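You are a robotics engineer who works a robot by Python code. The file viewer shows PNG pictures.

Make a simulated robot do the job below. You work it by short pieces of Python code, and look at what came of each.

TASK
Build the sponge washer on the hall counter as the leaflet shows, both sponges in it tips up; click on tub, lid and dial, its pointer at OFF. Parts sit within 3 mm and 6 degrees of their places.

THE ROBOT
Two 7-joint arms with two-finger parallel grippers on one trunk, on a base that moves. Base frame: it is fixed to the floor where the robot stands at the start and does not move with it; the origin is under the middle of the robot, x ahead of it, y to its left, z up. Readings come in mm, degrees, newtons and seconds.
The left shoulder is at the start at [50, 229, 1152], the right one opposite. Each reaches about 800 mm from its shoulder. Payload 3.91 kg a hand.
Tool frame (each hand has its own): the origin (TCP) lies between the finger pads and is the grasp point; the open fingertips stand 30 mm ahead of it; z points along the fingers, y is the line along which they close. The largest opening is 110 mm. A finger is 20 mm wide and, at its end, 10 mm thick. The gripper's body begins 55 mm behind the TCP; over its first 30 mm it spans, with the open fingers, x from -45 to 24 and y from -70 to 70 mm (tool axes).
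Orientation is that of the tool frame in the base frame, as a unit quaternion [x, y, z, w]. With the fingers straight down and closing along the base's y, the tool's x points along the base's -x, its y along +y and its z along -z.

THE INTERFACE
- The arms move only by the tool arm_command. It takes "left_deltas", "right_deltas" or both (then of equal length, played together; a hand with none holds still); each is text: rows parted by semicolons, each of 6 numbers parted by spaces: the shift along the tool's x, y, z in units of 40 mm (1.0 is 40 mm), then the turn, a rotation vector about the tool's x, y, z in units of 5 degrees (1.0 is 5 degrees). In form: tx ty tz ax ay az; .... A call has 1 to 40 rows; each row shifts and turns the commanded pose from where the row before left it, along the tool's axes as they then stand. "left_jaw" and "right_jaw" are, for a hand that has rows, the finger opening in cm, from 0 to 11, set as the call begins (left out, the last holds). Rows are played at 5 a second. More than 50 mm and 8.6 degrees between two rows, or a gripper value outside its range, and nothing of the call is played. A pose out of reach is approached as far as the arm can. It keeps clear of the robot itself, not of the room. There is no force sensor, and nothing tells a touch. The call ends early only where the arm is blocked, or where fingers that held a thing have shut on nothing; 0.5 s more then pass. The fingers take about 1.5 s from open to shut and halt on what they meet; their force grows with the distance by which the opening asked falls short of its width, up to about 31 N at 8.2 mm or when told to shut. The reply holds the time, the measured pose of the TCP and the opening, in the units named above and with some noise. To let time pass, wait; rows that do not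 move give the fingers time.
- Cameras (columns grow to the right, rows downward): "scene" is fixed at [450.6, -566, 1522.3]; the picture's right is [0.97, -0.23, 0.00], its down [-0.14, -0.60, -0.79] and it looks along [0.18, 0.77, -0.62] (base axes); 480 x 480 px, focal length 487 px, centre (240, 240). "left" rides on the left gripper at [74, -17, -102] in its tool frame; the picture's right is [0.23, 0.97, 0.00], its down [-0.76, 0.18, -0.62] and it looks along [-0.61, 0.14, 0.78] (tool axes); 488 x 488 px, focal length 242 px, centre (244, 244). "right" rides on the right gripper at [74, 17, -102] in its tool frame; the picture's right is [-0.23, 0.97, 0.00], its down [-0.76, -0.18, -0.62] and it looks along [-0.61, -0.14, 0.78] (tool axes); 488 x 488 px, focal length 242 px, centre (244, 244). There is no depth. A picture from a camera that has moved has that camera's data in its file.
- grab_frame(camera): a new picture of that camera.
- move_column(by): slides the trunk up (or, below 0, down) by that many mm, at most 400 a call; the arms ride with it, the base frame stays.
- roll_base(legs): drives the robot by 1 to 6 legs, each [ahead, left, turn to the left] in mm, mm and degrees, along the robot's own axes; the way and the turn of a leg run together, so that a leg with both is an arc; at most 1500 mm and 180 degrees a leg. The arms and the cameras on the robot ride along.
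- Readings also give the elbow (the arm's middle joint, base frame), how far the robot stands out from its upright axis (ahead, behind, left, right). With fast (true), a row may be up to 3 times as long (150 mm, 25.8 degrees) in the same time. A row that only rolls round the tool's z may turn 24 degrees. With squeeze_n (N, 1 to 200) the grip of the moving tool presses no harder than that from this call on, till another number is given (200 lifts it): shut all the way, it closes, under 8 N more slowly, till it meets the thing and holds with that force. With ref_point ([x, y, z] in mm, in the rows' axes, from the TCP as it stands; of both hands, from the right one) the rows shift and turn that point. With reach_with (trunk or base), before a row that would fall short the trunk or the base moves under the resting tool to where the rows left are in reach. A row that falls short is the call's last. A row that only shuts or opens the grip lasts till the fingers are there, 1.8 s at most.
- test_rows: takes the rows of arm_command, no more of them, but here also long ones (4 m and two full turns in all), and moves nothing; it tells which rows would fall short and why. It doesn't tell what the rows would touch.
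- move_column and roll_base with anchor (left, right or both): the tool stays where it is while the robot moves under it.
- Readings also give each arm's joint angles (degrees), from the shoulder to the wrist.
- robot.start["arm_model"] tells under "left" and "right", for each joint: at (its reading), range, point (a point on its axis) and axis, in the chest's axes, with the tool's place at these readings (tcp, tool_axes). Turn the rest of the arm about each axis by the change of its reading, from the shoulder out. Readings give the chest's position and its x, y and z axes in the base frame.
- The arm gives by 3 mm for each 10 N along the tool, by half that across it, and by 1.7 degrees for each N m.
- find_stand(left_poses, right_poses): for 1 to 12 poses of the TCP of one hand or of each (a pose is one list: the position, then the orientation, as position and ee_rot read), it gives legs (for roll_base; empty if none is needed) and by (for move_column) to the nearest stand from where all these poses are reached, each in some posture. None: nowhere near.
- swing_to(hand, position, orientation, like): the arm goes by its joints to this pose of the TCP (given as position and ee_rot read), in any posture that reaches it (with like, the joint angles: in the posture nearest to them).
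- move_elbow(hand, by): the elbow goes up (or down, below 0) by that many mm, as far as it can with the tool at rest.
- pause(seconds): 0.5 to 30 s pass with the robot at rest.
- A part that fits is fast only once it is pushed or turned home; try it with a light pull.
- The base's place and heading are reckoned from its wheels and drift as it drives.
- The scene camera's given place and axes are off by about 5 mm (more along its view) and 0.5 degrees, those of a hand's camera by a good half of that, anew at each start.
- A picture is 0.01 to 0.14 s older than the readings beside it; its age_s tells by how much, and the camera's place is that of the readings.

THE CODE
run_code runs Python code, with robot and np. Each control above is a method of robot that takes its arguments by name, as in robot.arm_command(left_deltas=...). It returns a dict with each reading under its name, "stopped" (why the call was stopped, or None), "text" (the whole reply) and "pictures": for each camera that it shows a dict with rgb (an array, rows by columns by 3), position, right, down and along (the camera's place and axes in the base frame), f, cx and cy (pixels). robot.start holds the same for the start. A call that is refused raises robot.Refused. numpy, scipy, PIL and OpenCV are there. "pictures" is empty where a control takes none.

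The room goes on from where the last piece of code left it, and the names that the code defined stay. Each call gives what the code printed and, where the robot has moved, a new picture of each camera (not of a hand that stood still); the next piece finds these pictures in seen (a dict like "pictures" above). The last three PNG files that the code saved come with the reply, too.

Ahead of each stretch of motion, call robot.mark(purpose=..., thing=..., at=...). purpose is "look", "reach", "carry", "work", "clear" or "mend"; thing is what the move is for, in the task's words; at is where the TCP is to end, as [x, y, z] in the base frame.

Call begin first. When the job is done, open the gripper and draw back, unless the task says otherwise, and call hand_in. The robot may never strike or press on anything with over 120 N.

Request:
begin()

```text
The code runs in /workdir/runs/start0.
clock: 0.0
left_position: [307.0, 172.4, 1112.3]
left_ee_rot: [0.0, 1.0, -0.001, -0.001]
left_gripper_width: 109.9
left_joint angles: [101.1, 49.2, -68.4, 127.9, -64.8, 108.3, -95.7]
left_elbow: [262.5, 448.7, 1202.6]
right_position: [332.9, -114.7, 1152.7]
right_ee_rot: [0.0, 1.0, 0.0, 0.0]
right_gripper_width: 109.9
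right_joint angles: [99.9, 33.0, -62.3, 115.4, -66.4, 115.2, -90.1]
right_elbow: [311.5, -385.0, 1205.9]
trunk travel left (down, up): [-372.0, 131.0]
robot x, y, heading: [0.6, -2.3, 0.1]
stands out: [387.0, 295.0, 518.0, 452.0]
chest position: [1.0, -0.2, 1151.7]
chest axes: [[1.0, 0.0, 0.0], [0.0, 1.0, 0.0], [0.0, 0.0, 1.0]]
at 0 s; pictures: scene, right, left
```

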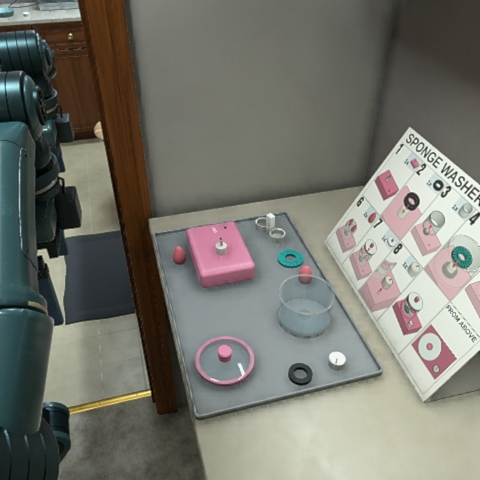

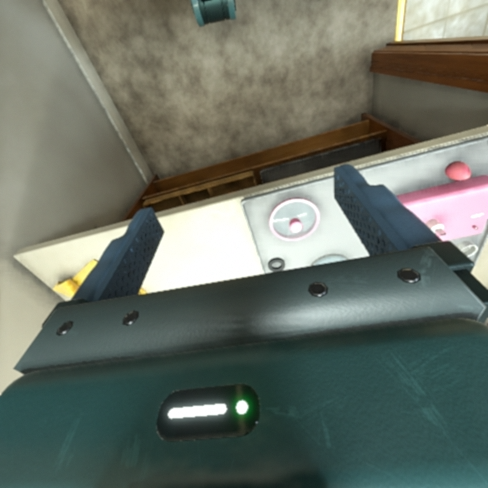

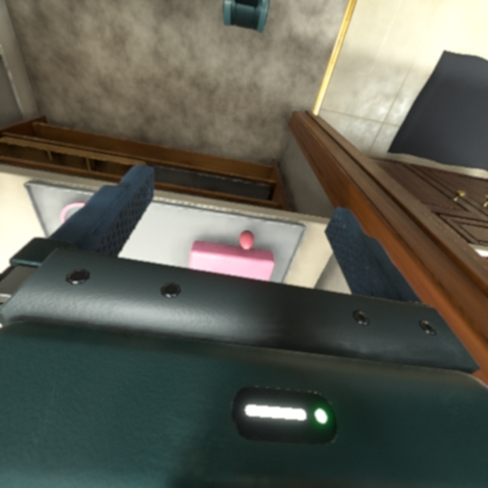

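```python
from PIL import Image
import cv2, json
print(robot.start.keys())
print(robot.start['text'])
print(json.dumps(robot.start['arm_model'],default=str))
P=robot.start['pictures']
for k,v in P.items():
    print(k,{a:b for a,b in v.items() if a!='rgb'}, v['rgb'].shape)
def crop(img,x0,y0,x1,y1,s,name):
    im=Image.fromarray(np.asarray(img).astype(np.uint8)).crop((x0,y0,x1,y1)).resize((int((x1-x0)*s),int((y1-y0)*s)),Image.BICUBIC); im.save(name)
frames=[robot.grab_frame(camera='scene') for i in range(8)]
print(frames[0].keys())
```

```text
dict_keys(['stopped', 'text', 'clock', 'left_position', 'left_ee_rot', 'left_gripper_width', 'left_joint angles', 'left_elbow', 'right_position', 'right_ee_rot', 'right_gripper_width', 'right_joint angles', 'right_elbow', 'trunk travel left (down, up)', 'robot x, y, heading', 'stands out', 'chest position', 'chest axes', 'pictures', 'arm_model'])
clock: 0.0
left_position: [307.0, 172.4, 1112.3]
left_ee_rot: [0.0, 1.0, -0.001, -0.001]
left_gripper_width: 109.9
left_joint angles: [101.1, 49.2, -68.4, 127.9, -64.8, 108.3, -95.7]
left_elbow: [262.5, 448.7, 1202.6]
right_position: [332.9, -114.7, 1152.7]
right_ee_rot: [0.0, 1.0, 0.0, 0.0]
right_gripper_width: 109.9
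right_joint angles: [99.9, 33.0, -62.3, 115.4, -66.4, 115.2, -90.1]
right_elbow: [311.5, -385.0, 1205.9]
trunk travel left (down, up): [-372.0, 131.0]
robot x, y, heading: [0.6, -2.3, 0.1]
stands out: [387.0, 295.0, 518.0, 452.0]
chest position: [1.0, -0.2, 1151.7]
chest axes: [[1.0, 0.0, 0.0], [0.0, 1.0, 0.0], [0.0, 0.0, 1.0]]
{"left": {"at": [101.11, 49.19, -68.38, 127.88, -64.78, 108.31, -95.69], "range": [[-66.0, 170.0], [-23.0, 147.0], [-147.0, 147.0], [2.0, 144.0], [-164.0, 164.0], [-115.0, 115.0], [-172.0, 172.0]], "point": [[50.0, 164.6, 0.0], [50.0, 229.0, 0.0], [109.6, 299.4, 11.7], [261.2, 451.5, 49.0], [288.1, 365.3, 87.3], [307.5, 172.7, 151.6], [307.5, 172.6, 96.6]], "axis": [[0.0, -1.0, 0.0], [-0.1927, 0.0, 0.9812], [-0.6414, -0.7568, -0.126], [0.4528, -0.2408, -0.8585], [-0.0951, 0.9443, -0.3151], [0.995, 0.1003, 0.0003], [-0.0004, 0.0009, 1.0]], "slides": [false, false, false, false, false, false, false], "tcp": [307.5, 172.5, -38.4], "tool_axes": [[-1.0, -0.0011, -0.0004], [-0.0011, 1.0, -0.0009], [0.0004, -0.0009, -1.0]]}, "right": {"at": [99.93, 33.05, -62.28, 115.41, -66.35, 115.16, -90.14], "range": [[-66.0, 170.0], [-23.0, 147.0], [-147.0, 147.0], [2.0, 144.0], [-164.0, 164.0], [-115.0, 115.0], [-172.0, 172.0]], "point": [[50.0, -164.6, 0.0], [50.0, -229.0, 0.0], [126.8, -279.7, 13.4], [313.9, -383.2, 55.6], [332.4, -299.9, 103.9], [333.0, -115.4, 191.0], [333.0, -115.3, 136.0]], "axis": [[0.0, -1.0, 0.0], [0.1725, 0.0, -0.985], [0.8257, -0.5453, 0.1446], [-0.4025, -0.3899, 0.8283], [0.0028, 0.9043, 0.427], [-1.0, 0.0031, -0.0002], [0.0002, 0.0019, -1.0]], "slides": [false, false, false, false, false, false, false], "tcp": [333.0, -115.0, 1.0], "tool_axes": [[-1.0, 0.0007, -0.0002], [0.0007, 1.0, 0.0019], [0.0002, 0.0019, -1.0]]}}
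scene {'position': array([ 450.6, -566. , 1522.3]), 'right': array([ 0.9728, -0.2318,  0.    ]), 'down': array([-0.1426, -0.5985, -0.7884]), 'along': array([ 0.1827,  0.7669, -0.6152]), 'f': 487.1, 'cx': 240.0, 'cy': 240.0, 'age_s': 0.036} (480, 480, 3)
right {'position': array([ 259.9,  -98.7, 1255.5]), 'right': array([0.2274, 0.9738, 0.001 ]), 'down': array([ 0.7606, -0.1783,  0.6243]), 'along': array([ 0.6081, -0.1412, -0.7812]), 'f': 241.8, 'cx': 244.0, 'cy': 244.0, 'age_s': 0.04} (488, 488, 3)
left {'position': array([ 235.6,  154.4, 1215.4]), 'right': array([-0.2291,  0.9734, -0.0015]), 'down': array([0.7609, 0.18  , 0.6234]), 'along': array([ 0.607 ,  0.1418, -0.7819]), 'f': 241.8, 'cx': 244.0, 'cy': 244.0, 'age_s': 0.023} (488, 488, 3)
dict_keys(['stopped', 'text', 'taken', 'pictures'])
at 0 s; pictures: none, as the robot has not moved
```

```python
def avg(cam,n=10):
    fr=[robot.grab_frame(camera=cam)['pictures'][cam] for i in range(n)]
    p=dict(fr[-1]); p['rgb']=np.mean([f['rgb'].astype(float) for f in fr],0)
    for k in ['position','right','down','along']:
        p[k]=np.mean([np.array(f[k],float) for f in fr],0)
    return p
S0=avg('scene',24)
crop(S0['rgb'],315,115,480,415,5,'a.png')
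crop(S0['rgb'],145,200,395,430,5,'b.png')
```

```text
at 0 s; pictures: a.png, b.png
```

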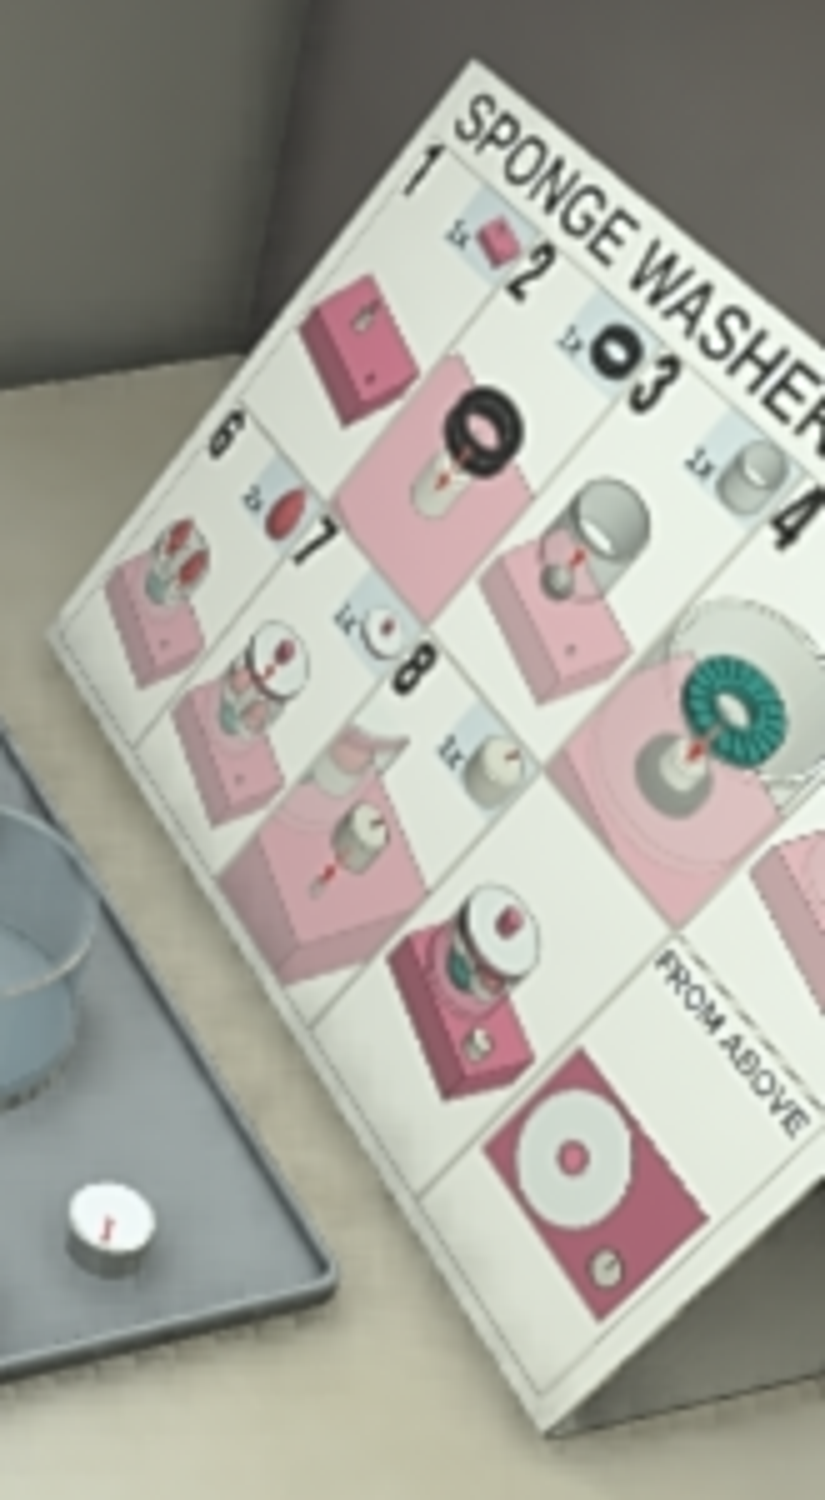

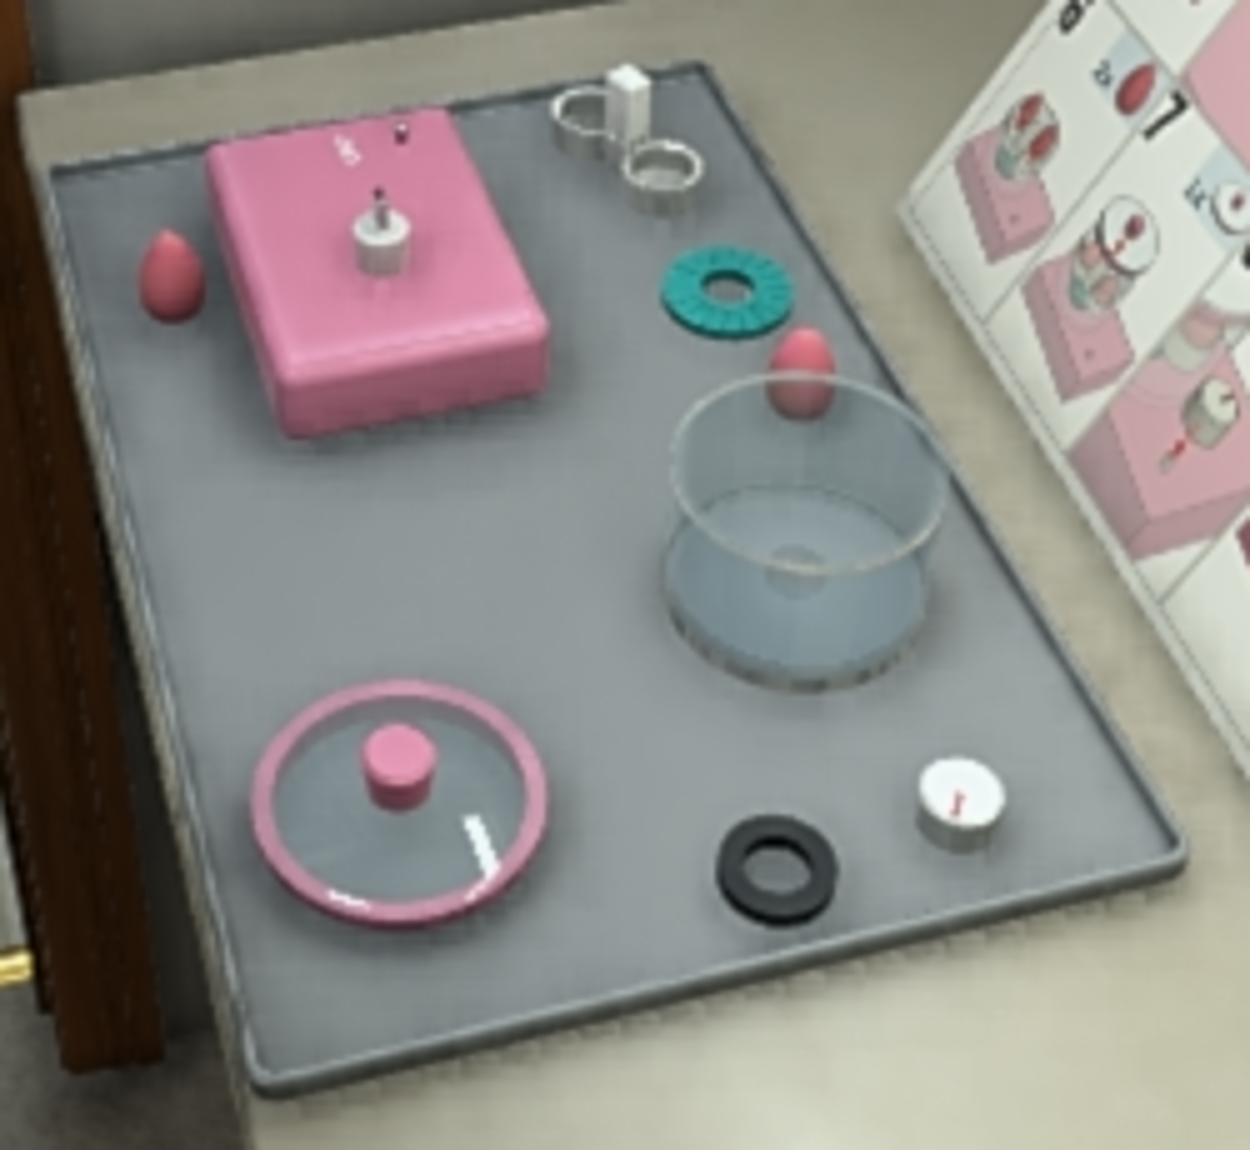

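```python
R0=avg('right',16); L0=avg('left',16)
crop(R0['rgb'],230,140,488,300,5,'a.png')
crop(L0['rgb'],10,160,340,300,4,'b.png')
# rectify leaflet
src=np.float32([[315+473/5,115+59/5],[315+46/5,115+635/5],[315+545/5,115+1435/5]])
print(src)
```

```text
[[409.6 126.8]
 [324.2 242. ]
 [424.  402. ]]
at 0 s; pictures: a.png, b.png
```

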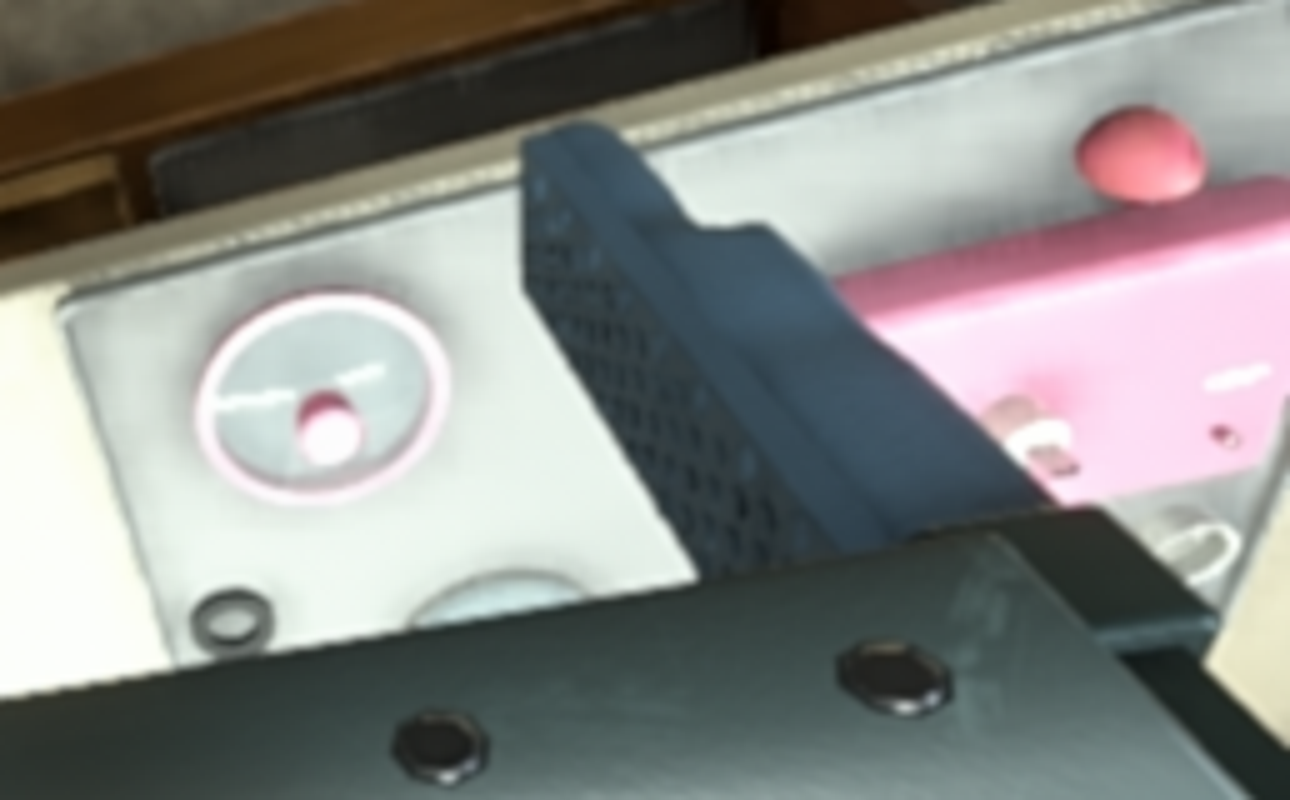

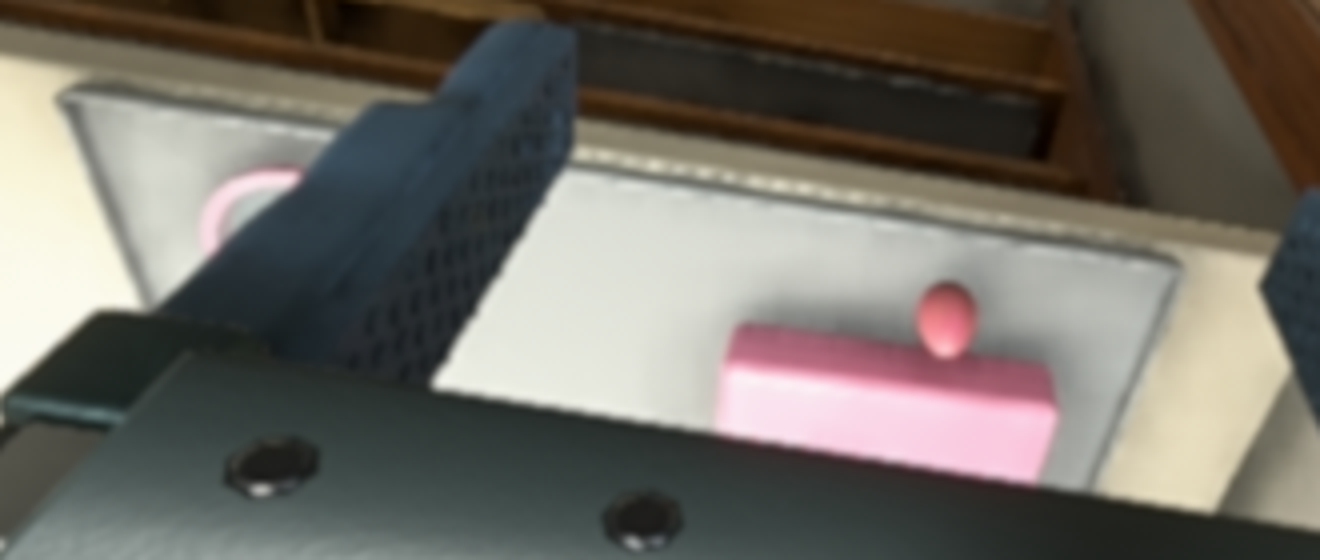

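```python
from scipy.spatial.transform import Rotation as Rot
from scipy.optimize import least_squares
np.set_printoptions(precision=2,suppress=True)
def ray(p,u,v):
    d=np.array(p['along'])+np.array(p['right'])*(u-p['cx'])/p['f']+np.array(p['down'])*(v-p['cy'])/p['f']
    return np.array(p['position'],float), d/np.linalg.norm(d)
def proj(p,X):
    X=np.asarray(X,float)-np.array(p['position'])
    z=X@np.array(p['along'])
    return np.stack([p['cx']+p['f']*(X@np.array(p['right']))/z, p['cy']+p['f']*(X@np.array(p['down']))/z],-1)
def onz(p,u,v,z):
    o,d=ray(p,u,v); return o+d*(z-o[2])/d[2]
def tri(*obs):
    A=np.zeros((3,3));b=np.zeros(3);rs=[]
    for p,u,v in obs:
        o,d=ray(p,u,v);M=np.eye(3)-np.outer(d,d);A+=M;b+=M@o;rs.append((o,M))
    X=np.linalg.solve(A,b)
    return X,np.array([np.linalg.norm(M@(X-o)) for o,M in rs])
s=lambda x,y:(S0,145+x/5,200+y/5)
r=lambda x,y:(R0,230+x/5,140+y/5)
l=lambda x,y:(L0,10+x/4,160+y/4)
print('tray near-right corner',tri(s(258,1085),r(60,305),l(60,95)))
print('tray near-left corner',tri(s(52,170),l(1180,260)))
print('lid knob',tri(s(399,753),r(331,437)))
print('seal',tri(s(777,862),r(233,624)))
print('sponge tip',tri(s(168,232),r(1195,175),l(946,352)))
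print('sponge mid',tri(s(172,285),r(1135,152),l(947,316)))
print('shaft top',tri(s(379,191),r(1073,470)))
print('dial shaft top',tri(s(401,123),r(1233,443)))
```

```text
tray near-right corner (array([ 477.71, -148.58,  854.17]), array([6.96, 6.22, 0.78]))
tray near-left corner (array([460.76, 325.18, 850.63]), array([10.09, 10.09]))
lid knob (array([542.26, -57.56, 881.07]), array([7.1, 7.1]))
seal (array([ 658.12, -108.76,  853.13]), array([7.43, 7.43]))
sponge tip (array([502.41, 223.88, 884.58]), array([10.95,  8.3 ,  3.32]))
sponge mid (array([503.21, 223.71, 857.54]), array([9.3, 6.6, 2.8]))
shaft top (array([590.46, 194.27, 915.43]), array([7.28, 7.28]))
dial shaft top (array([615.91, 272.23, 888.96]), array([7.77, 7.77]))
at 0 s; pictures: none, as the robot has not moved
```

```python
pts=[((240,402),(0,1)),((333,503),(1,1)),((428,627),(2,1)),((545,765),(3,1)),((677,930),(4,1)),((60,640),(0,2)),((133,748),(1,2)),((218,877),(2,2)),((312,1028),(3,2)),((418,1198),(4,2)),((543,1395),(5,2))]
src=np.float32([[315+a[0]/5-.5,115+a[1]/5-.5] for a,b in pts]); dst=np.float32([[30+b[0]*300,100+b[1]*480] for a,b in pts])
H,_=cv2.findHomography(src,dst)
W=cv2.warpPerspective(S0['rgb'].astype(np.float32),H,(1560,1100),flags=cv2.INTER_LANCZOS4)
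Image.fromarray(np.clip(W,0,255).astype(np.uint8)).save('a.png')
crop(S0['rgb'],170,205,320,295,10,'b.png')
crop(S0['rgb'],0,0,240,480,3,'c.png')
```

```text
at 0 s; pictures: a.png, b.png, c.png
```

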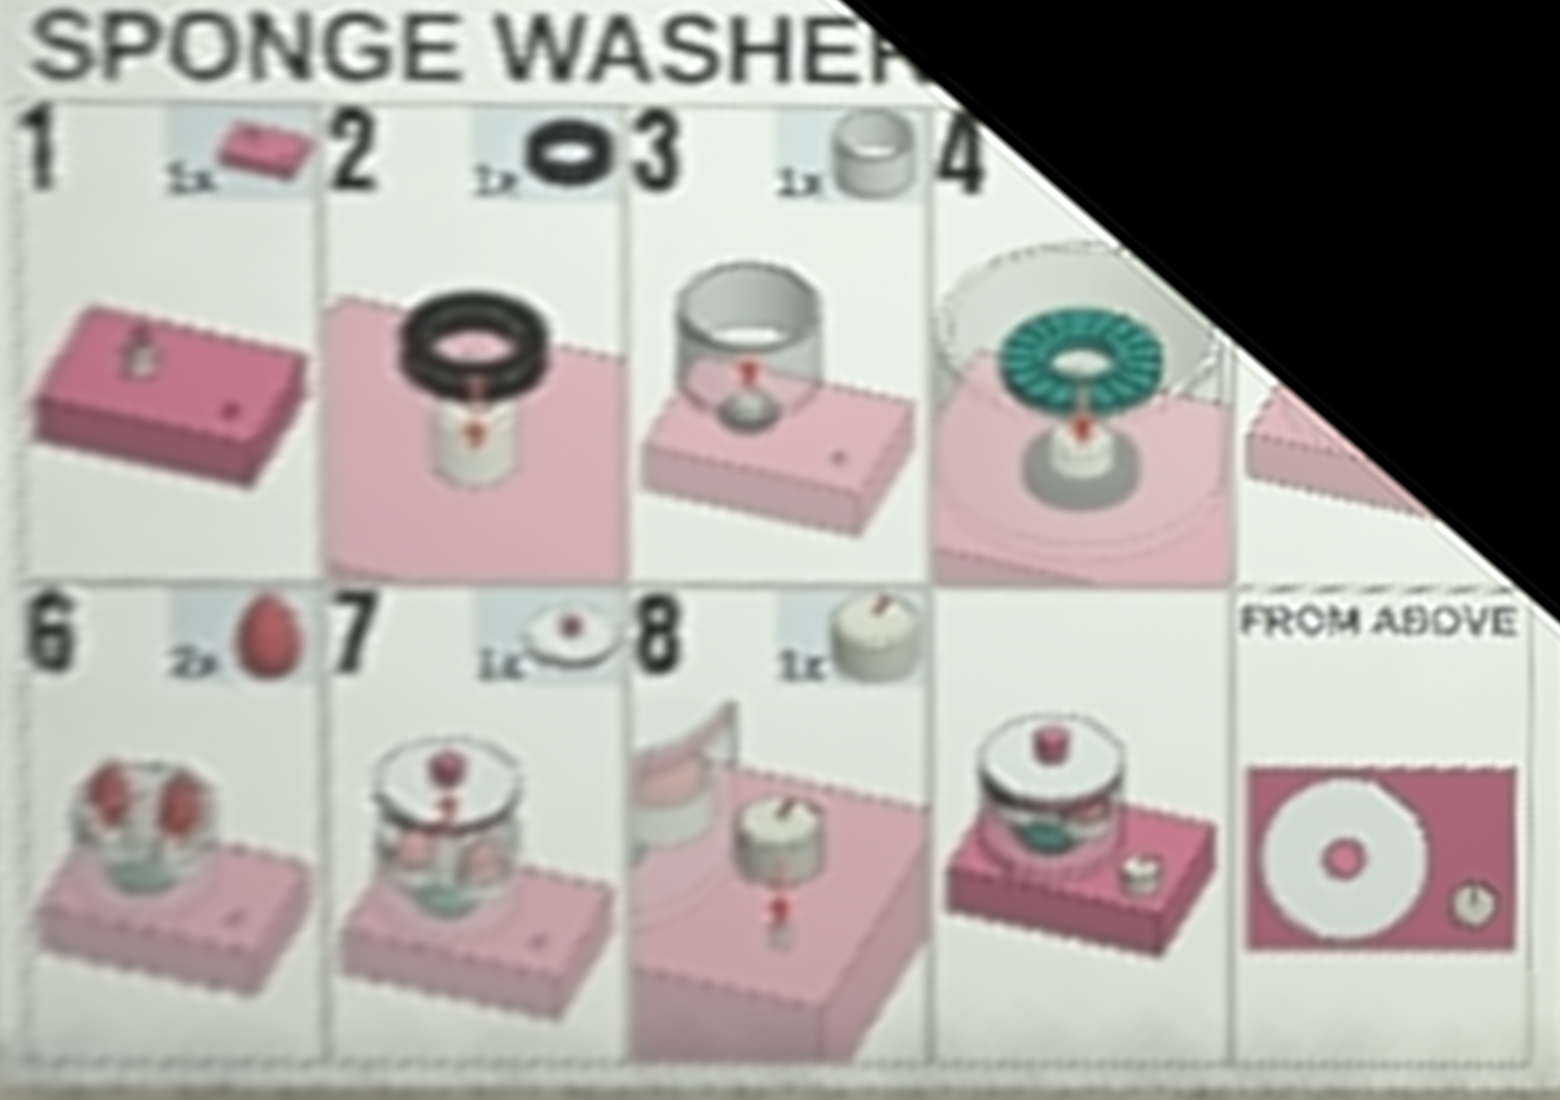

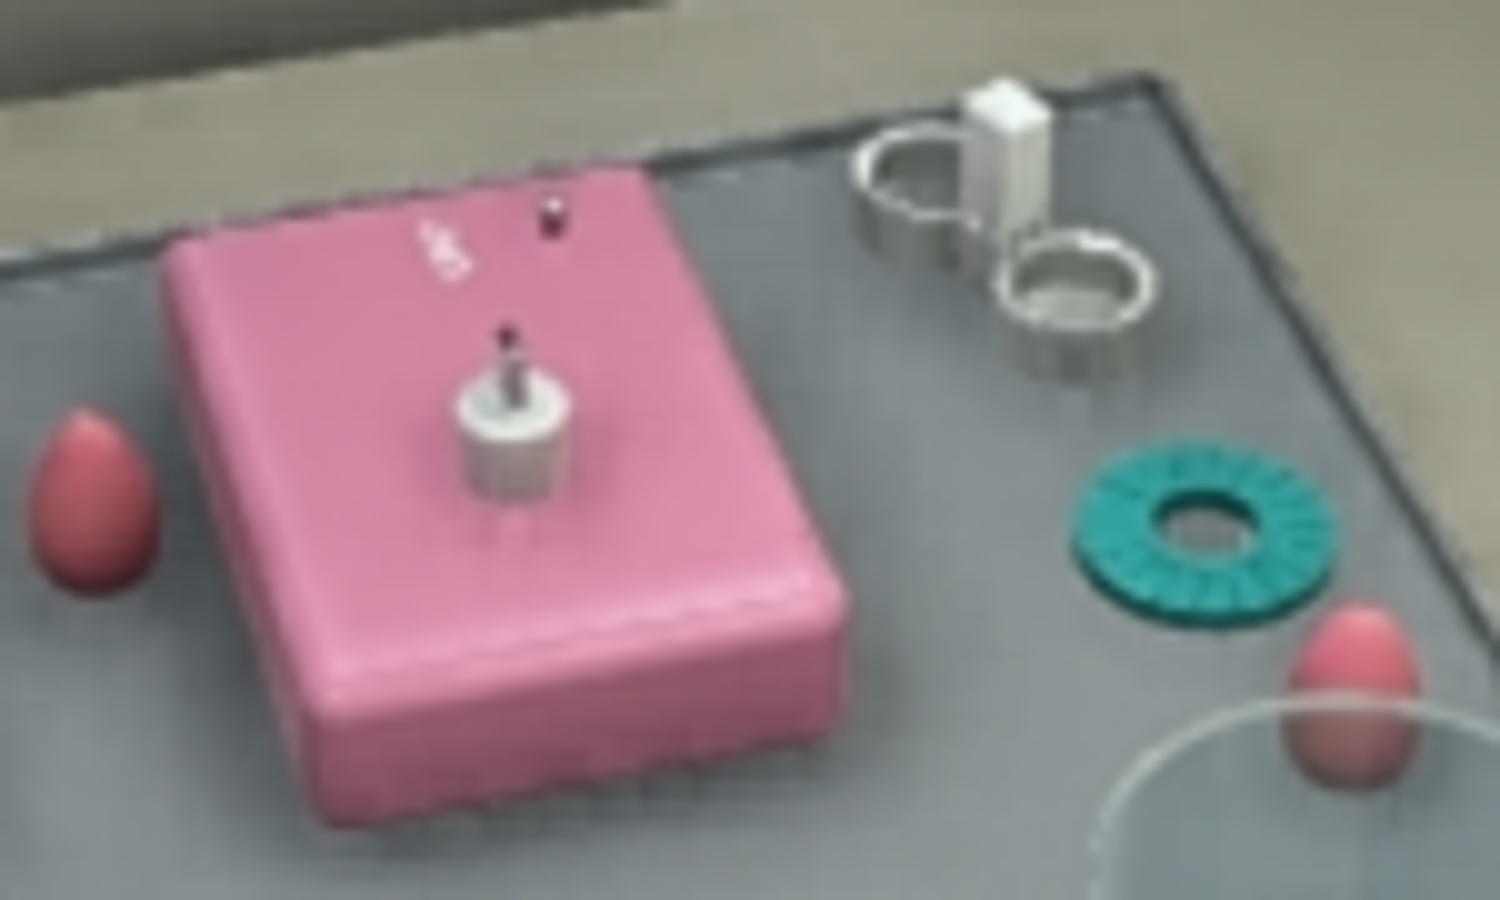

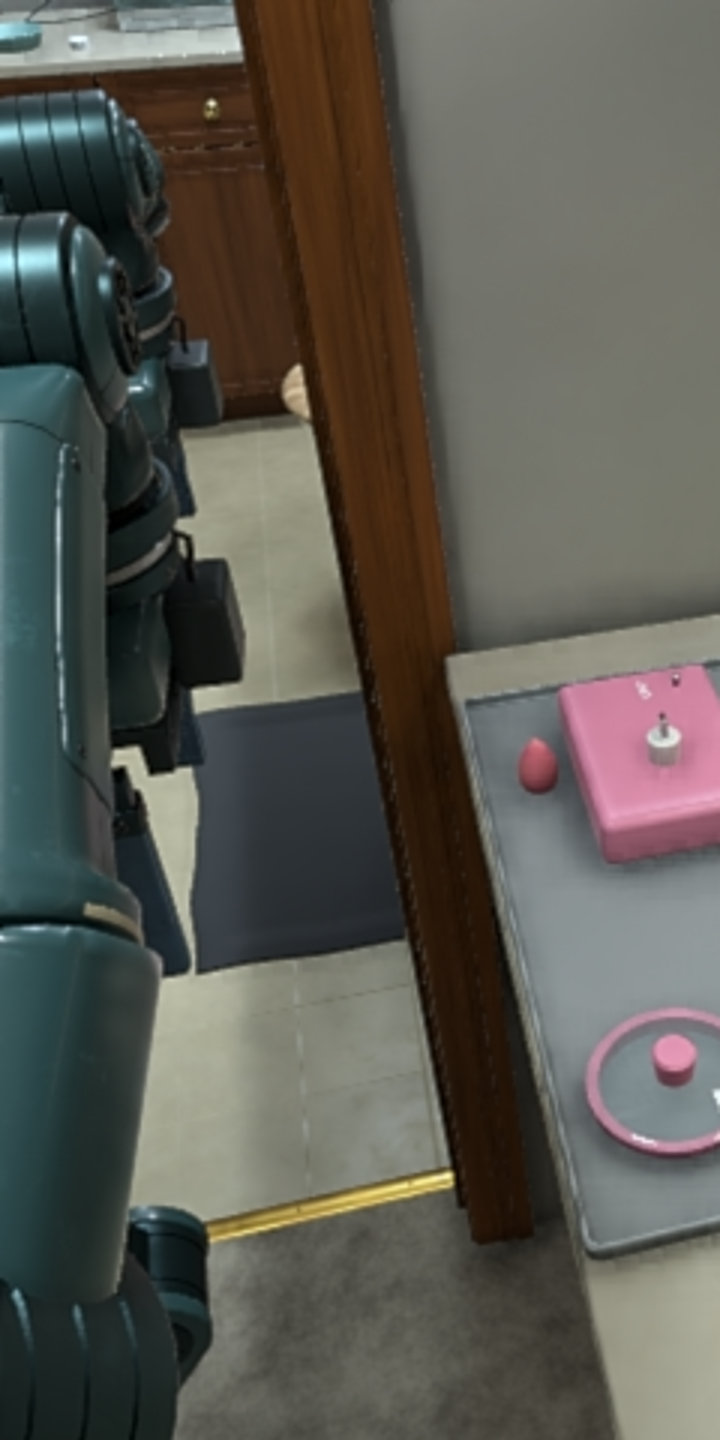

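```python
for n,(u,v,z) in dict(frame1=(472/3,1242/3,0),frame2=(532/3,1236/3,0),thr=(452/3,1178/3,0),cnt1=(448/3,657/3,843),cnt2=(615/3,1435/3,843),wall=(360,186,843),leafL=(324.2,242,843),leafR=(424,402,843),wheel=(205/3,1290/3,50),
   trayFL=(145+700/5,200+65/5,852),trayFR=(145+1182/5,200+852/5,852),trayNR=(145+258/5,200+1085/5,852),trayNL=(145+52/5,200+170/5,852),
   seal=(145+777/5,200+862/5,853),dial=(145+961/5,200+792/5,865),tubbot=(145+796/5,200+575/5,850),sp2=(145+802/5,200+385/5,862),sp1=(145+172/5,200+288/5,862),disc=(145+728/5,200+287/5,852),holder=(170+100.5,205+25.5,852),lid=(145+399/5,200+753/5,881)).items():
    print(n,onz(S0,u,v,z))
print('L frame',onz(L0,291,124,0),onz(L0,294,111,0),onz(L0,315,112,0), 'wheel',onz(L0,246,28,50),onz(R0,215,22,50))
print('cabinet',onz(L0,280,165,0),onz(L0,45,120,0),onz(R0,365,120,0),onz(R0,157,180,0))
print('right wall',onz(R0,143,183,0),onz(R0,45,5,0))
q=[0,1,0,0]
res=robot.find_stand(right_poses=[[658,-109,880]+q,[720,-105,885]+q,[700,10,920]+q,[735,110,890]+q,[720,175,880]+q,[715,280,900]+q,[503,224,890]+q,[590,194,1050]+q,[616,272,920]+q,[542,-58,900]+q])
print(res)
res=robot.find_stand(right_poses=[[658,-109,880]+q,[720,-105,885]+q,[700,10,920]+q,[590,194,1050]+q,[616,272,920]+q,[542,-58,900]+q],left_poses=[[735,110,890]+q,[720,175,880]+q,[715,280,900]+q,[503,224,890]+q,[590,194,1050]+q])
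print(res)
```

```text
frame1 [394.02 439.63   0.  ]
frame2 [462.85 431.25   0.  ]
thr [379.27 531.78   0.  ]
cnt1 [459.69 410.91 843.  ]
cnt2 [ 479.8  -232.98  843.  ]
wall [1014.54  432.93  843.  ]
leafL [835.34 229.66 843.  ]
leafR [ 839.83 -194.15  843.  ]
wheel [106.33 415.51  50.  ]
trayFL [779.56 347.28 852.  ]
trayFR [ 796.94 -128.42  852.  ]
trayNR [ 483.46 -142.22  852.  ]
trayNL [467.76 335.72 852.  ]
seal [ 664.07 -101.66  853.  ]
dial [729.34 -97.43 865.  ]
tubbot [714.34  21.97 850.  ]
sp2 [746.45 109.2  862.  ]
sp1 [508.58 228.09 862.  ]
disc [740.93 185.65 852.  ]
holder [725.94 287.83 852.  ]
lid [547.47 -50.64 881.  ]
L frame [441.42 423.49   0.  ] [388.02 418.06   0.  ] [370.22 510.97   0.  ] wheel [170.66 144.87  50.  ] [ 155.33 -182.62   50.  ]
cabinet [635.42 435.4    0.  ] [ 683.32 -675.79    0.  ] [638.36 400.3    0.  ] [ 690.82 -687.97    0.  ]
right wall [ 689.36 -771.13    0.  ] [ -36.99 -786.44    0.  ]
{'stopped': None, 'text': 'legs: [[150.0, 150.0, 0.0], [0.0, 0.0, 30.0]]\nby: 0.0', 'legs': [[150.0, 150.0, 0.0], [0.0, 0.0, 30.0]], 'by': 0.0, 'pictures': {}}
{'stopped': None, 'text': 'legs: [[225.0, 75.0, 0.0]]\nby: 100.0', 'legs': [[225.0, 75.0, 0.0]], 'by': 100.0, 'pictures': {}}
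at 0 s; pictures: scene
```

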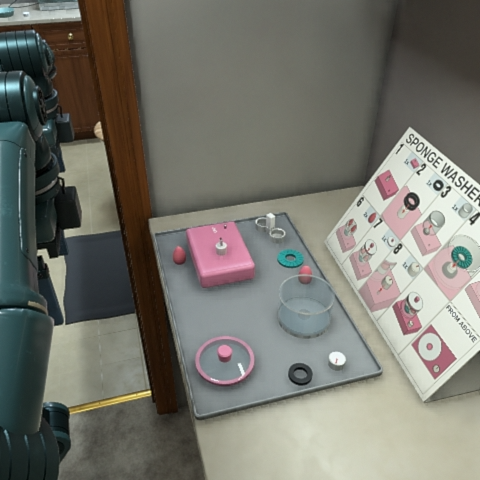

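```python
fr=[robot.grab_frame(camera='left') for i in range(6)]
print(fr[0]['text'],fr[0]['taken'])
np.set_printoptions(precision=4,suppress=True)
for f in fr:
    p=f['pictures']['left']; print(p['position'],p['right'],p['along'])
print(robot.start['left_position'],robot.start['left_ee_rot'])
crop(L0['rgb'],0,150,488,400,3,'a.png')
print([m for m in dir(robot) if not m.startswith('_')])
```

```text
taken 
[ 235.6  154.4 1215.4] [-0.2291  0.9734 -0.0015] [ 0.607   0.1418 -0.7819]
[ 235.6  154.4 1215.4] [-0.2291  0.9734 -0.0015] [ 0.607   0.1418 -0.7819]
[ 235.6  154.4 1215.4] [-0.2291  0.9734 -0.0015] [ 0.607   0.1418 -0.7819]
[ 235.6  154.4 1215.4] [-0.2291  0.9734 -0.0015] [ 0.607   0.1418 -0.7819]
[ 235.6  154.4 1215.4] [-0.2291  0.9734 -0.0015] [ 0.607   0.1418 -0.7819]
[ 235.6  154.4 1215.4] [-0.2291  0.9734 -0.0015] [ 0.607   0.1418 -0.7819]
[307.0, 172.4, 1112.3] [0.0, 1.0, -0.001, -0.001]
['Refused', 'start']
at 0 s; pictures: a.png
```

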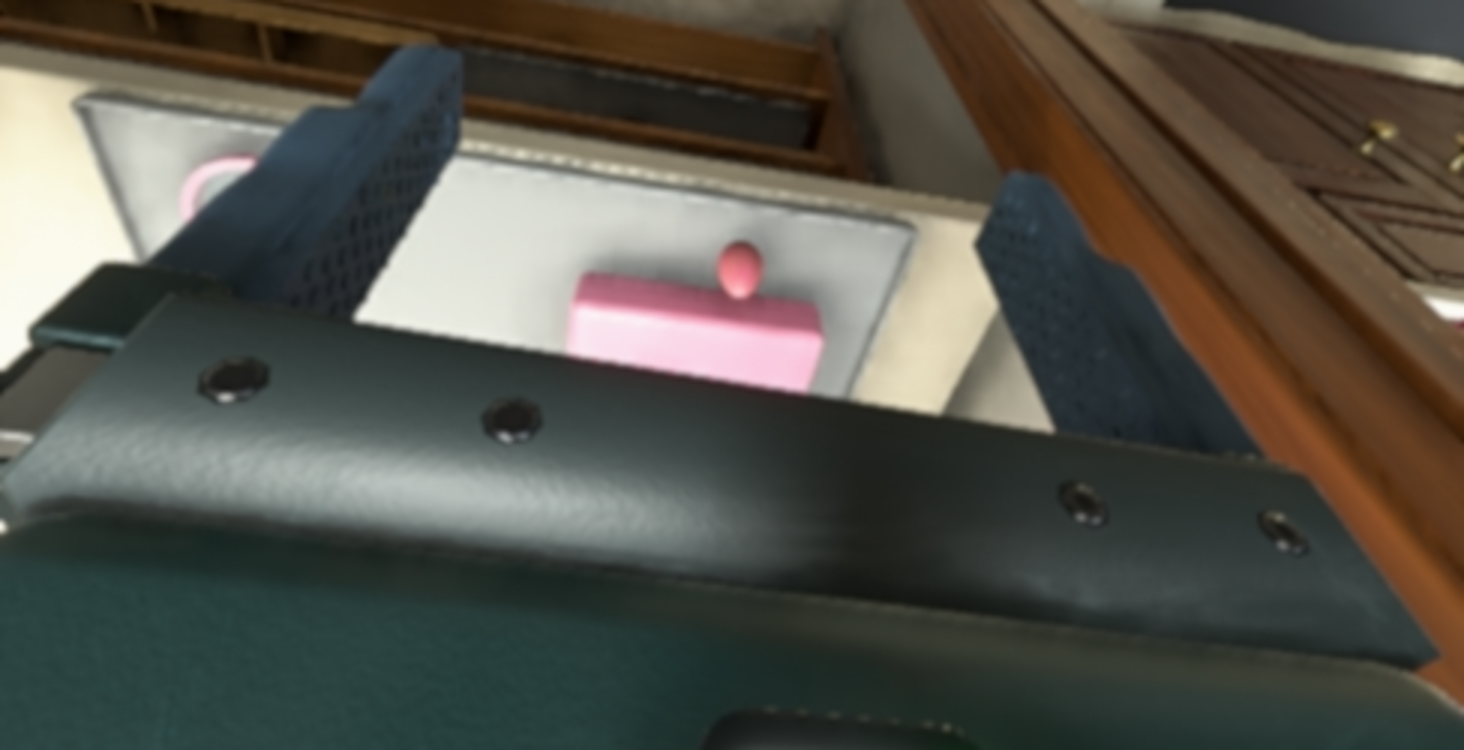

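```python
np.set_printoptions(precision=2,suppress=True)
robot.mark(purpose='reach',thing='seal ring of the sponge washer',at=[450,-147,1112])
st=robot.roll_base(legs=[[20,-135,0],[81,0,-28]])
print(st['text'])
L1=avg('left',12); S1=avg('scene',12)
print(L1['position'])
crop(L1['rgb'],60,60,488,340,3,'a.png')
```

```text
clock: 3.5
left_position: [451.0, -149.8, 1113.9]
left_ee_rot: [0.244, 0.97, 0.0, -0.001]
left_gripper_width: 109.9
left_joint angles: [101.1, 49.2, -68.4, 127.9, -64.8, 108.3, -95.7]
left_elbow: [540.5, 119.0, 1201.3]
right_position: [337.4, -415.6, 1152.3]
right_ee_rot: [0.244, 0.97, 0.0, 0.001]
right_gripper_width: 109.9
right_joint angles: [99.9, 33.1, -62.3, 115.4, -66.4, 115.2, -90.1]
right_elbow: [196.2, -643.7, 1207.8]
trunk travel left (down, up): [-372.0, 131.0]
robot x, y, heading: [100.6, -159.4, -27.9]
stands out: [387.0, 295.0, 518.0, 452.0]
chest position: [97.8, -158.4, 1151.2]
chest axes: [[0.8819, -0.4714, -0.0002], [0.4714, 0.8819, 0.0001], [0.0001, -0.0002, 1.0]]
[ 378.6 -131.1 1216.4]
at 3 s; pictures: scene, right, left, a.png
```

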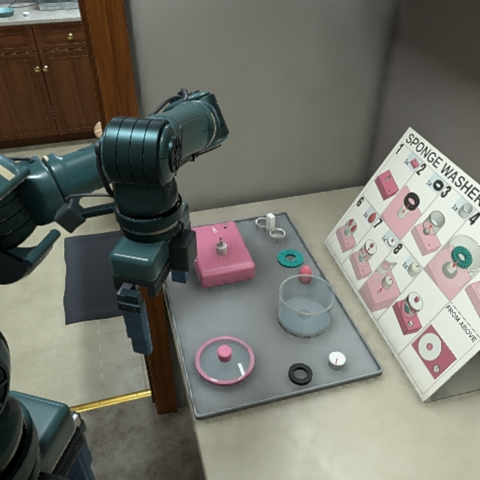

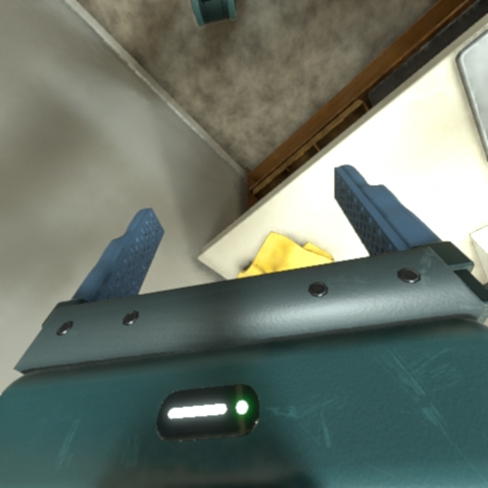

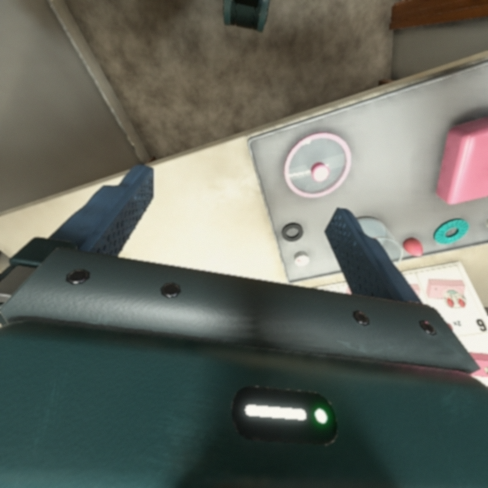

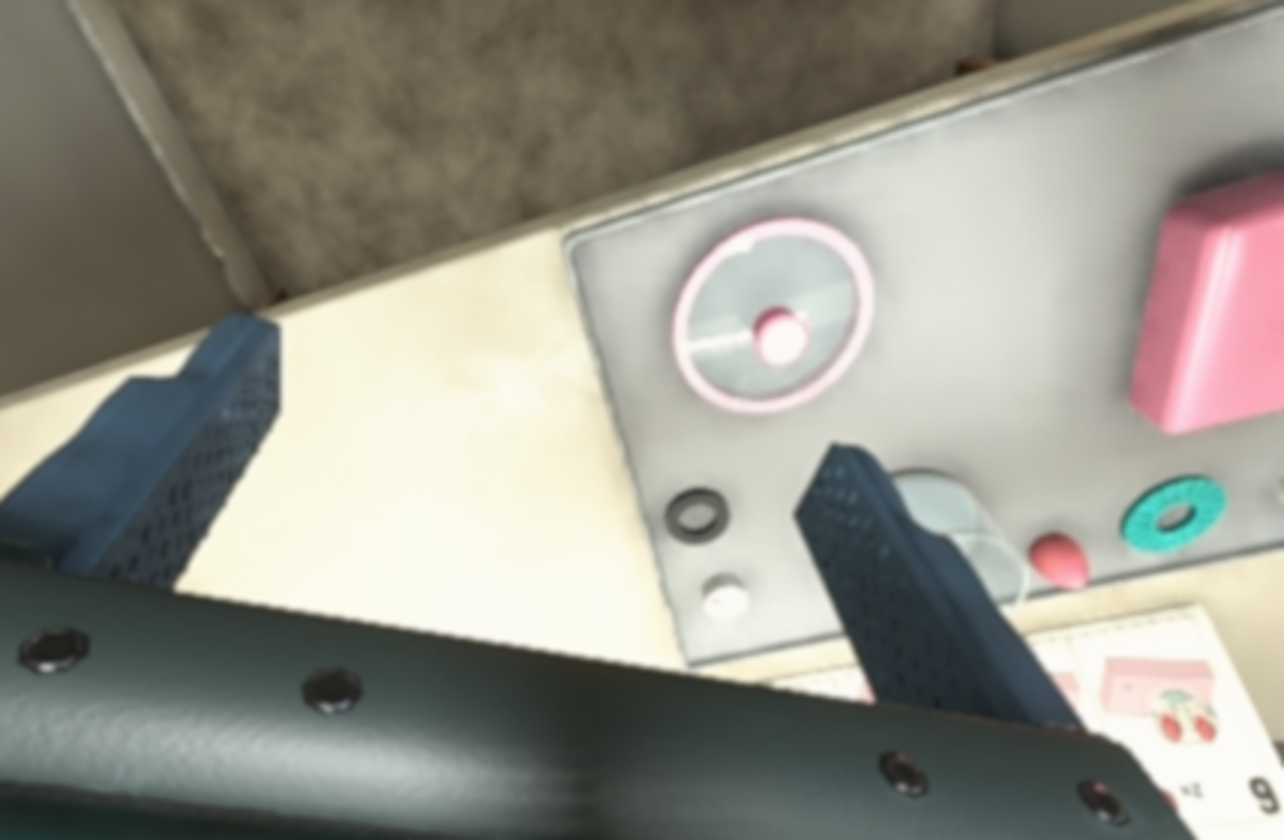

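```python
from scipy.spatial.transform import Slerp
R_down=np.array([[-1,0,0],[0,1,0],[0,0,-1.]])
def ori(yaw,tilt=0):
    return Rot.from_euler('z',yaw,degrees=True).as_matrix()@Rot.from_euler('y',-tilt,degrees=True).as_matrix()@R_down
AM=robot.start['arm_model']['left']
def fk(q,st):
    Rr=np.eye(3);t=np.zeros(3)
    for i in range(7):
        a=np.array(AM['axis'][i]);a/=np.linalg.norm(a);p=np.array(AM['point'][i])
        Ri=Rot.from_rotvec(a*np.radians(q[i]-AM['at'][i])).as_matrix()
        t=t+Rr@(p-Ri@p);Rr=Rr@Ri
    C=np.array(st['chest axes']).T
    return np.array(st['chest position'])+C@(Rr@np.array(AM['tcp'])+t), C@Rr@np.array(AM['tool_axes']).T
print(fk(st['left_joint angles'],st))
cmd={'p':np.array([451.0,-150.0,1113.3]),'R':ori(-28.2)}
LOG=[]
def plan(wps,v=40,w=7,blend=25,ease=True):
    """wps: list of (pos,R). rounded polyline, eased; returns poses per row"""
    Ps=[cmd['p']]+[np.array(a,float) for a,b in wps]; Rs=[cmd['R']]+[b for a,b in wps]
    seg=[max(np.linalg.norm(Ps[i+1]-Ps[i]),np.degrees(Rot.from_matrix(Rs[i].T@Rs[i+1]).magnitude())*v/w,1e-6) for i in range(len(wps))]
    T=np.r_[0,np.cumsum(seg)]; sl=Slerp(T,Rot.from_matrix(np.array(Rs))); Ps=np.array(Ps)
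    lin=lambda t:np.array([np.interp(t,T,Ps[:,k]) for k in range(3)])
    def pos(t):
        for i in range(1,len(T)-1):
            b=min(blend,seg[i-1]/2,seg[i]/2)
            if abs(t-T[i])<b:
                u=(t-T[i]+b)/(2*b); return (1-u)**2*lin(T[i]-b)+2*u*(1-u)*Ps[i]+u*u*lin(T[i]+b)
        return lin(t)
    n=1
    while True:
        wt=np.array([min(1,(i+1)/2.5,(n-i)/3) if ease else 1 for i in range(n)])
        if wt.sum()*v>=T[-1]: break
        n+=1
    ts=np.minimum(np.cumsum(wt)/wt.sum()*T[-1],T[-1])
    return [(pos(t),sl(t).as_matrix()) for t in ts]
def torows(poses):
    p,Rm=cmd['p'],cmd['R'];rows=[]
    for a,b in poses:
        d=Rm.T@(a-p)/40; rv=np.degrees(Rot.from_matrix(Rm.T@b).as_rotvec())/5
        rows.append(' '.join('%.5f'%x for x in np.r_[d,rv])); p,Rm=a,b
    return '; '.join(rows)
def report(res):
    pm=np.array(res['left_position']);Rm=Rot.from_quat(res['left_ee_rot']).as_matrix()
    pf,Rf=fk(res['left_joint angles'],res)
    print('t',res['clock'],'stopped',res['stopped'],'cmd',cmd['p'],'meas-cmd',pm-cmd['p'],'fk-cmd',pf-cmd['p'],'rot err',np.degrees(Rot.from_matrix(Rm@cmd['R'].T).as_rotvec()),'w',res['left_gripper_width'])
    print('  q',res['left_joint angles'],'elbow',res['left_elbow'],'chest',res['chest position'],res['trunk travel left (down, up)'])
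    if 'left' in res['pictures']:
        print('  cam in cmd tool',cmd['R'].T@(res['pictures']['left']['position']-cmd['p']))
def play(poses,jaw=None,**kw):
    global st
    a=dict(left_deltas=torows(poses),**kw)
    if jaw is not None:a['left_jaw']=jaw/10
    st=robot.arm_command(**a)
    cmd['p'],cmd['R']=poses[-1][0].copy(),poses[-1][1].copy()
    LOG.append((cmd['p'].copy(),cmd['R'].copy(),st)); report(st)
    if st['stopped']: print(st['text'])
    return st
def go(wps,jaw=None,v=40,w=7,blend=25,**kw):
    return play(plan(wps,v,w,blend),jaw,**kw)
def test(wps,**kw):
    print(robot.test_rows(left_deltas=torows(plan(wps,**kw)))['text'])
V={}
def snap(name,n=10):
    p=avg('left',n);p['cp']=cmd['p'].copy();p['cR']=cmd['R'].copy();p['st']=st;V[name]=p
    V['s'+name]=avg('scene',n);return p
L1['cp']=cmd['p'].copy();L1['cR']=cmd['R'].copy();L1['st']=st;V['1']=L1;V['s1']=S1
o,d=ray(S0,409.6,126.8);TL=o+d*(231-o[1])/d[1];print('leaflet top left',TL)
BL=np.array([835,230,843.]);BR=np.array([840,-194,843.])
Rc=L1['cR'].T@np.array([L1['right'],L1['down'],L1['along']]).T; print(Rc.T)
def camat(p,Rm):
    A=Rm@Rc;return dict(position=np.array(p)+Rm@np.array([72.5,-17.5,-102.5]),right=A[:,0],down=A[:,1],along=A[:,2],f=241.8,cx=244,cy=244)
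for p,y,t in [([700,-110,1040],-8,58),([690,-110,1040],-5,62)]:
    c=camat(p,ori(y,t));print(c['position'],proj(c,[BL,BR,TL,TL+BR-BL,TL+.8*(BR-BL),TL+.55*(BR-BL),(TL+BL)/2+.9*(BR-BL),[660,-105,850],[710,18,850]]))
test([([690,-110,1040],ori(-8,60)),([655,-106,950],ori(0))])
```

```text
(array([ 450.3 , -151.18, 1112.59]), array([[-0.88,  0.47, -0.  ],
       [ 0.47,  0.88, -0.  ],
       [-0.  , -0.  , -1.  ]]))
leaflet top left [ 986.15  231.   1105.12]
[[ 0.23  0.97  0.  ]
 [-0.76  0.18 -0.62]
 [-0.61  0.14  0.78]]
[ 573.44 -109.89 1032.83] [[ 617.34   99.66]
 [ 203.38   19.99]
 [ 432.65  299.6 ]
 [ 193.16  251.55]
 [ 240.74  261.09]
 [ 300.43  273.07]
 [ 226.97  172.28]
 [ 392.47 -418.14]
 [ 578.03  -97.81]]
[ 564.41 -116.58 1024.11] [[ 594.45   97.58]
 [ 197.88    0.17]
 [ 413.84  282.75]
 [ 187.46  237.29]
 [ 234.33  246.7 ]
 [ 291.76  258.23]
 [ 221.46  159.64]
 [ 408.36 -430.35]
 [ 569.82  -88.72]]
every row is in reach
at 3 s; pictures: scene
```

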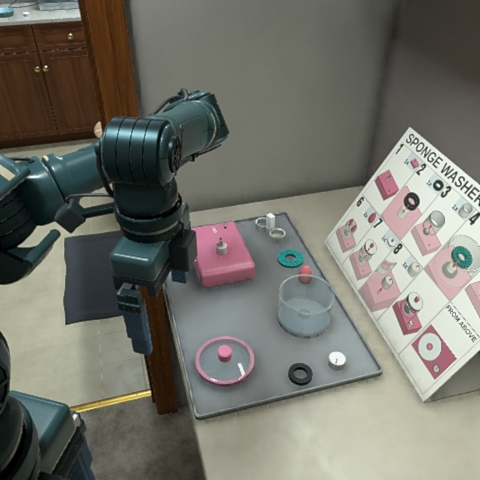

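```python
robot.mark(purpose='look',thing='leaflet step 5',at=[700,-105,1090])
go([([700,-105,1090],ori(-6,54))])
p=snap('2',16)
im=Image.fromarray(p['rgb'].astype(np.uint8)).crop((140,0,488,310)).rotate(180).resize((348*4,310*4),Image.BICUBIC);im.save('a.png')
```

```text
t 6.0 stopped None cmd [ 700. -105. 1090.] meas-cmd [ 0.3  0.3 -1.2] fk-cmd [-0.22 -0.12 -1.98] rot err [ 0.26  0.14 -0.05] w 109.9
  q [95.6, 68.3, -86.3, 124.3, -136.0, 84.7, -101.9] elbow [498.6, 205.5, 1164.8] chest [97.9, -158.2, 1151.2] [-372.0, 131.0]
at 6 s; pictures: scene, left, a.png
```

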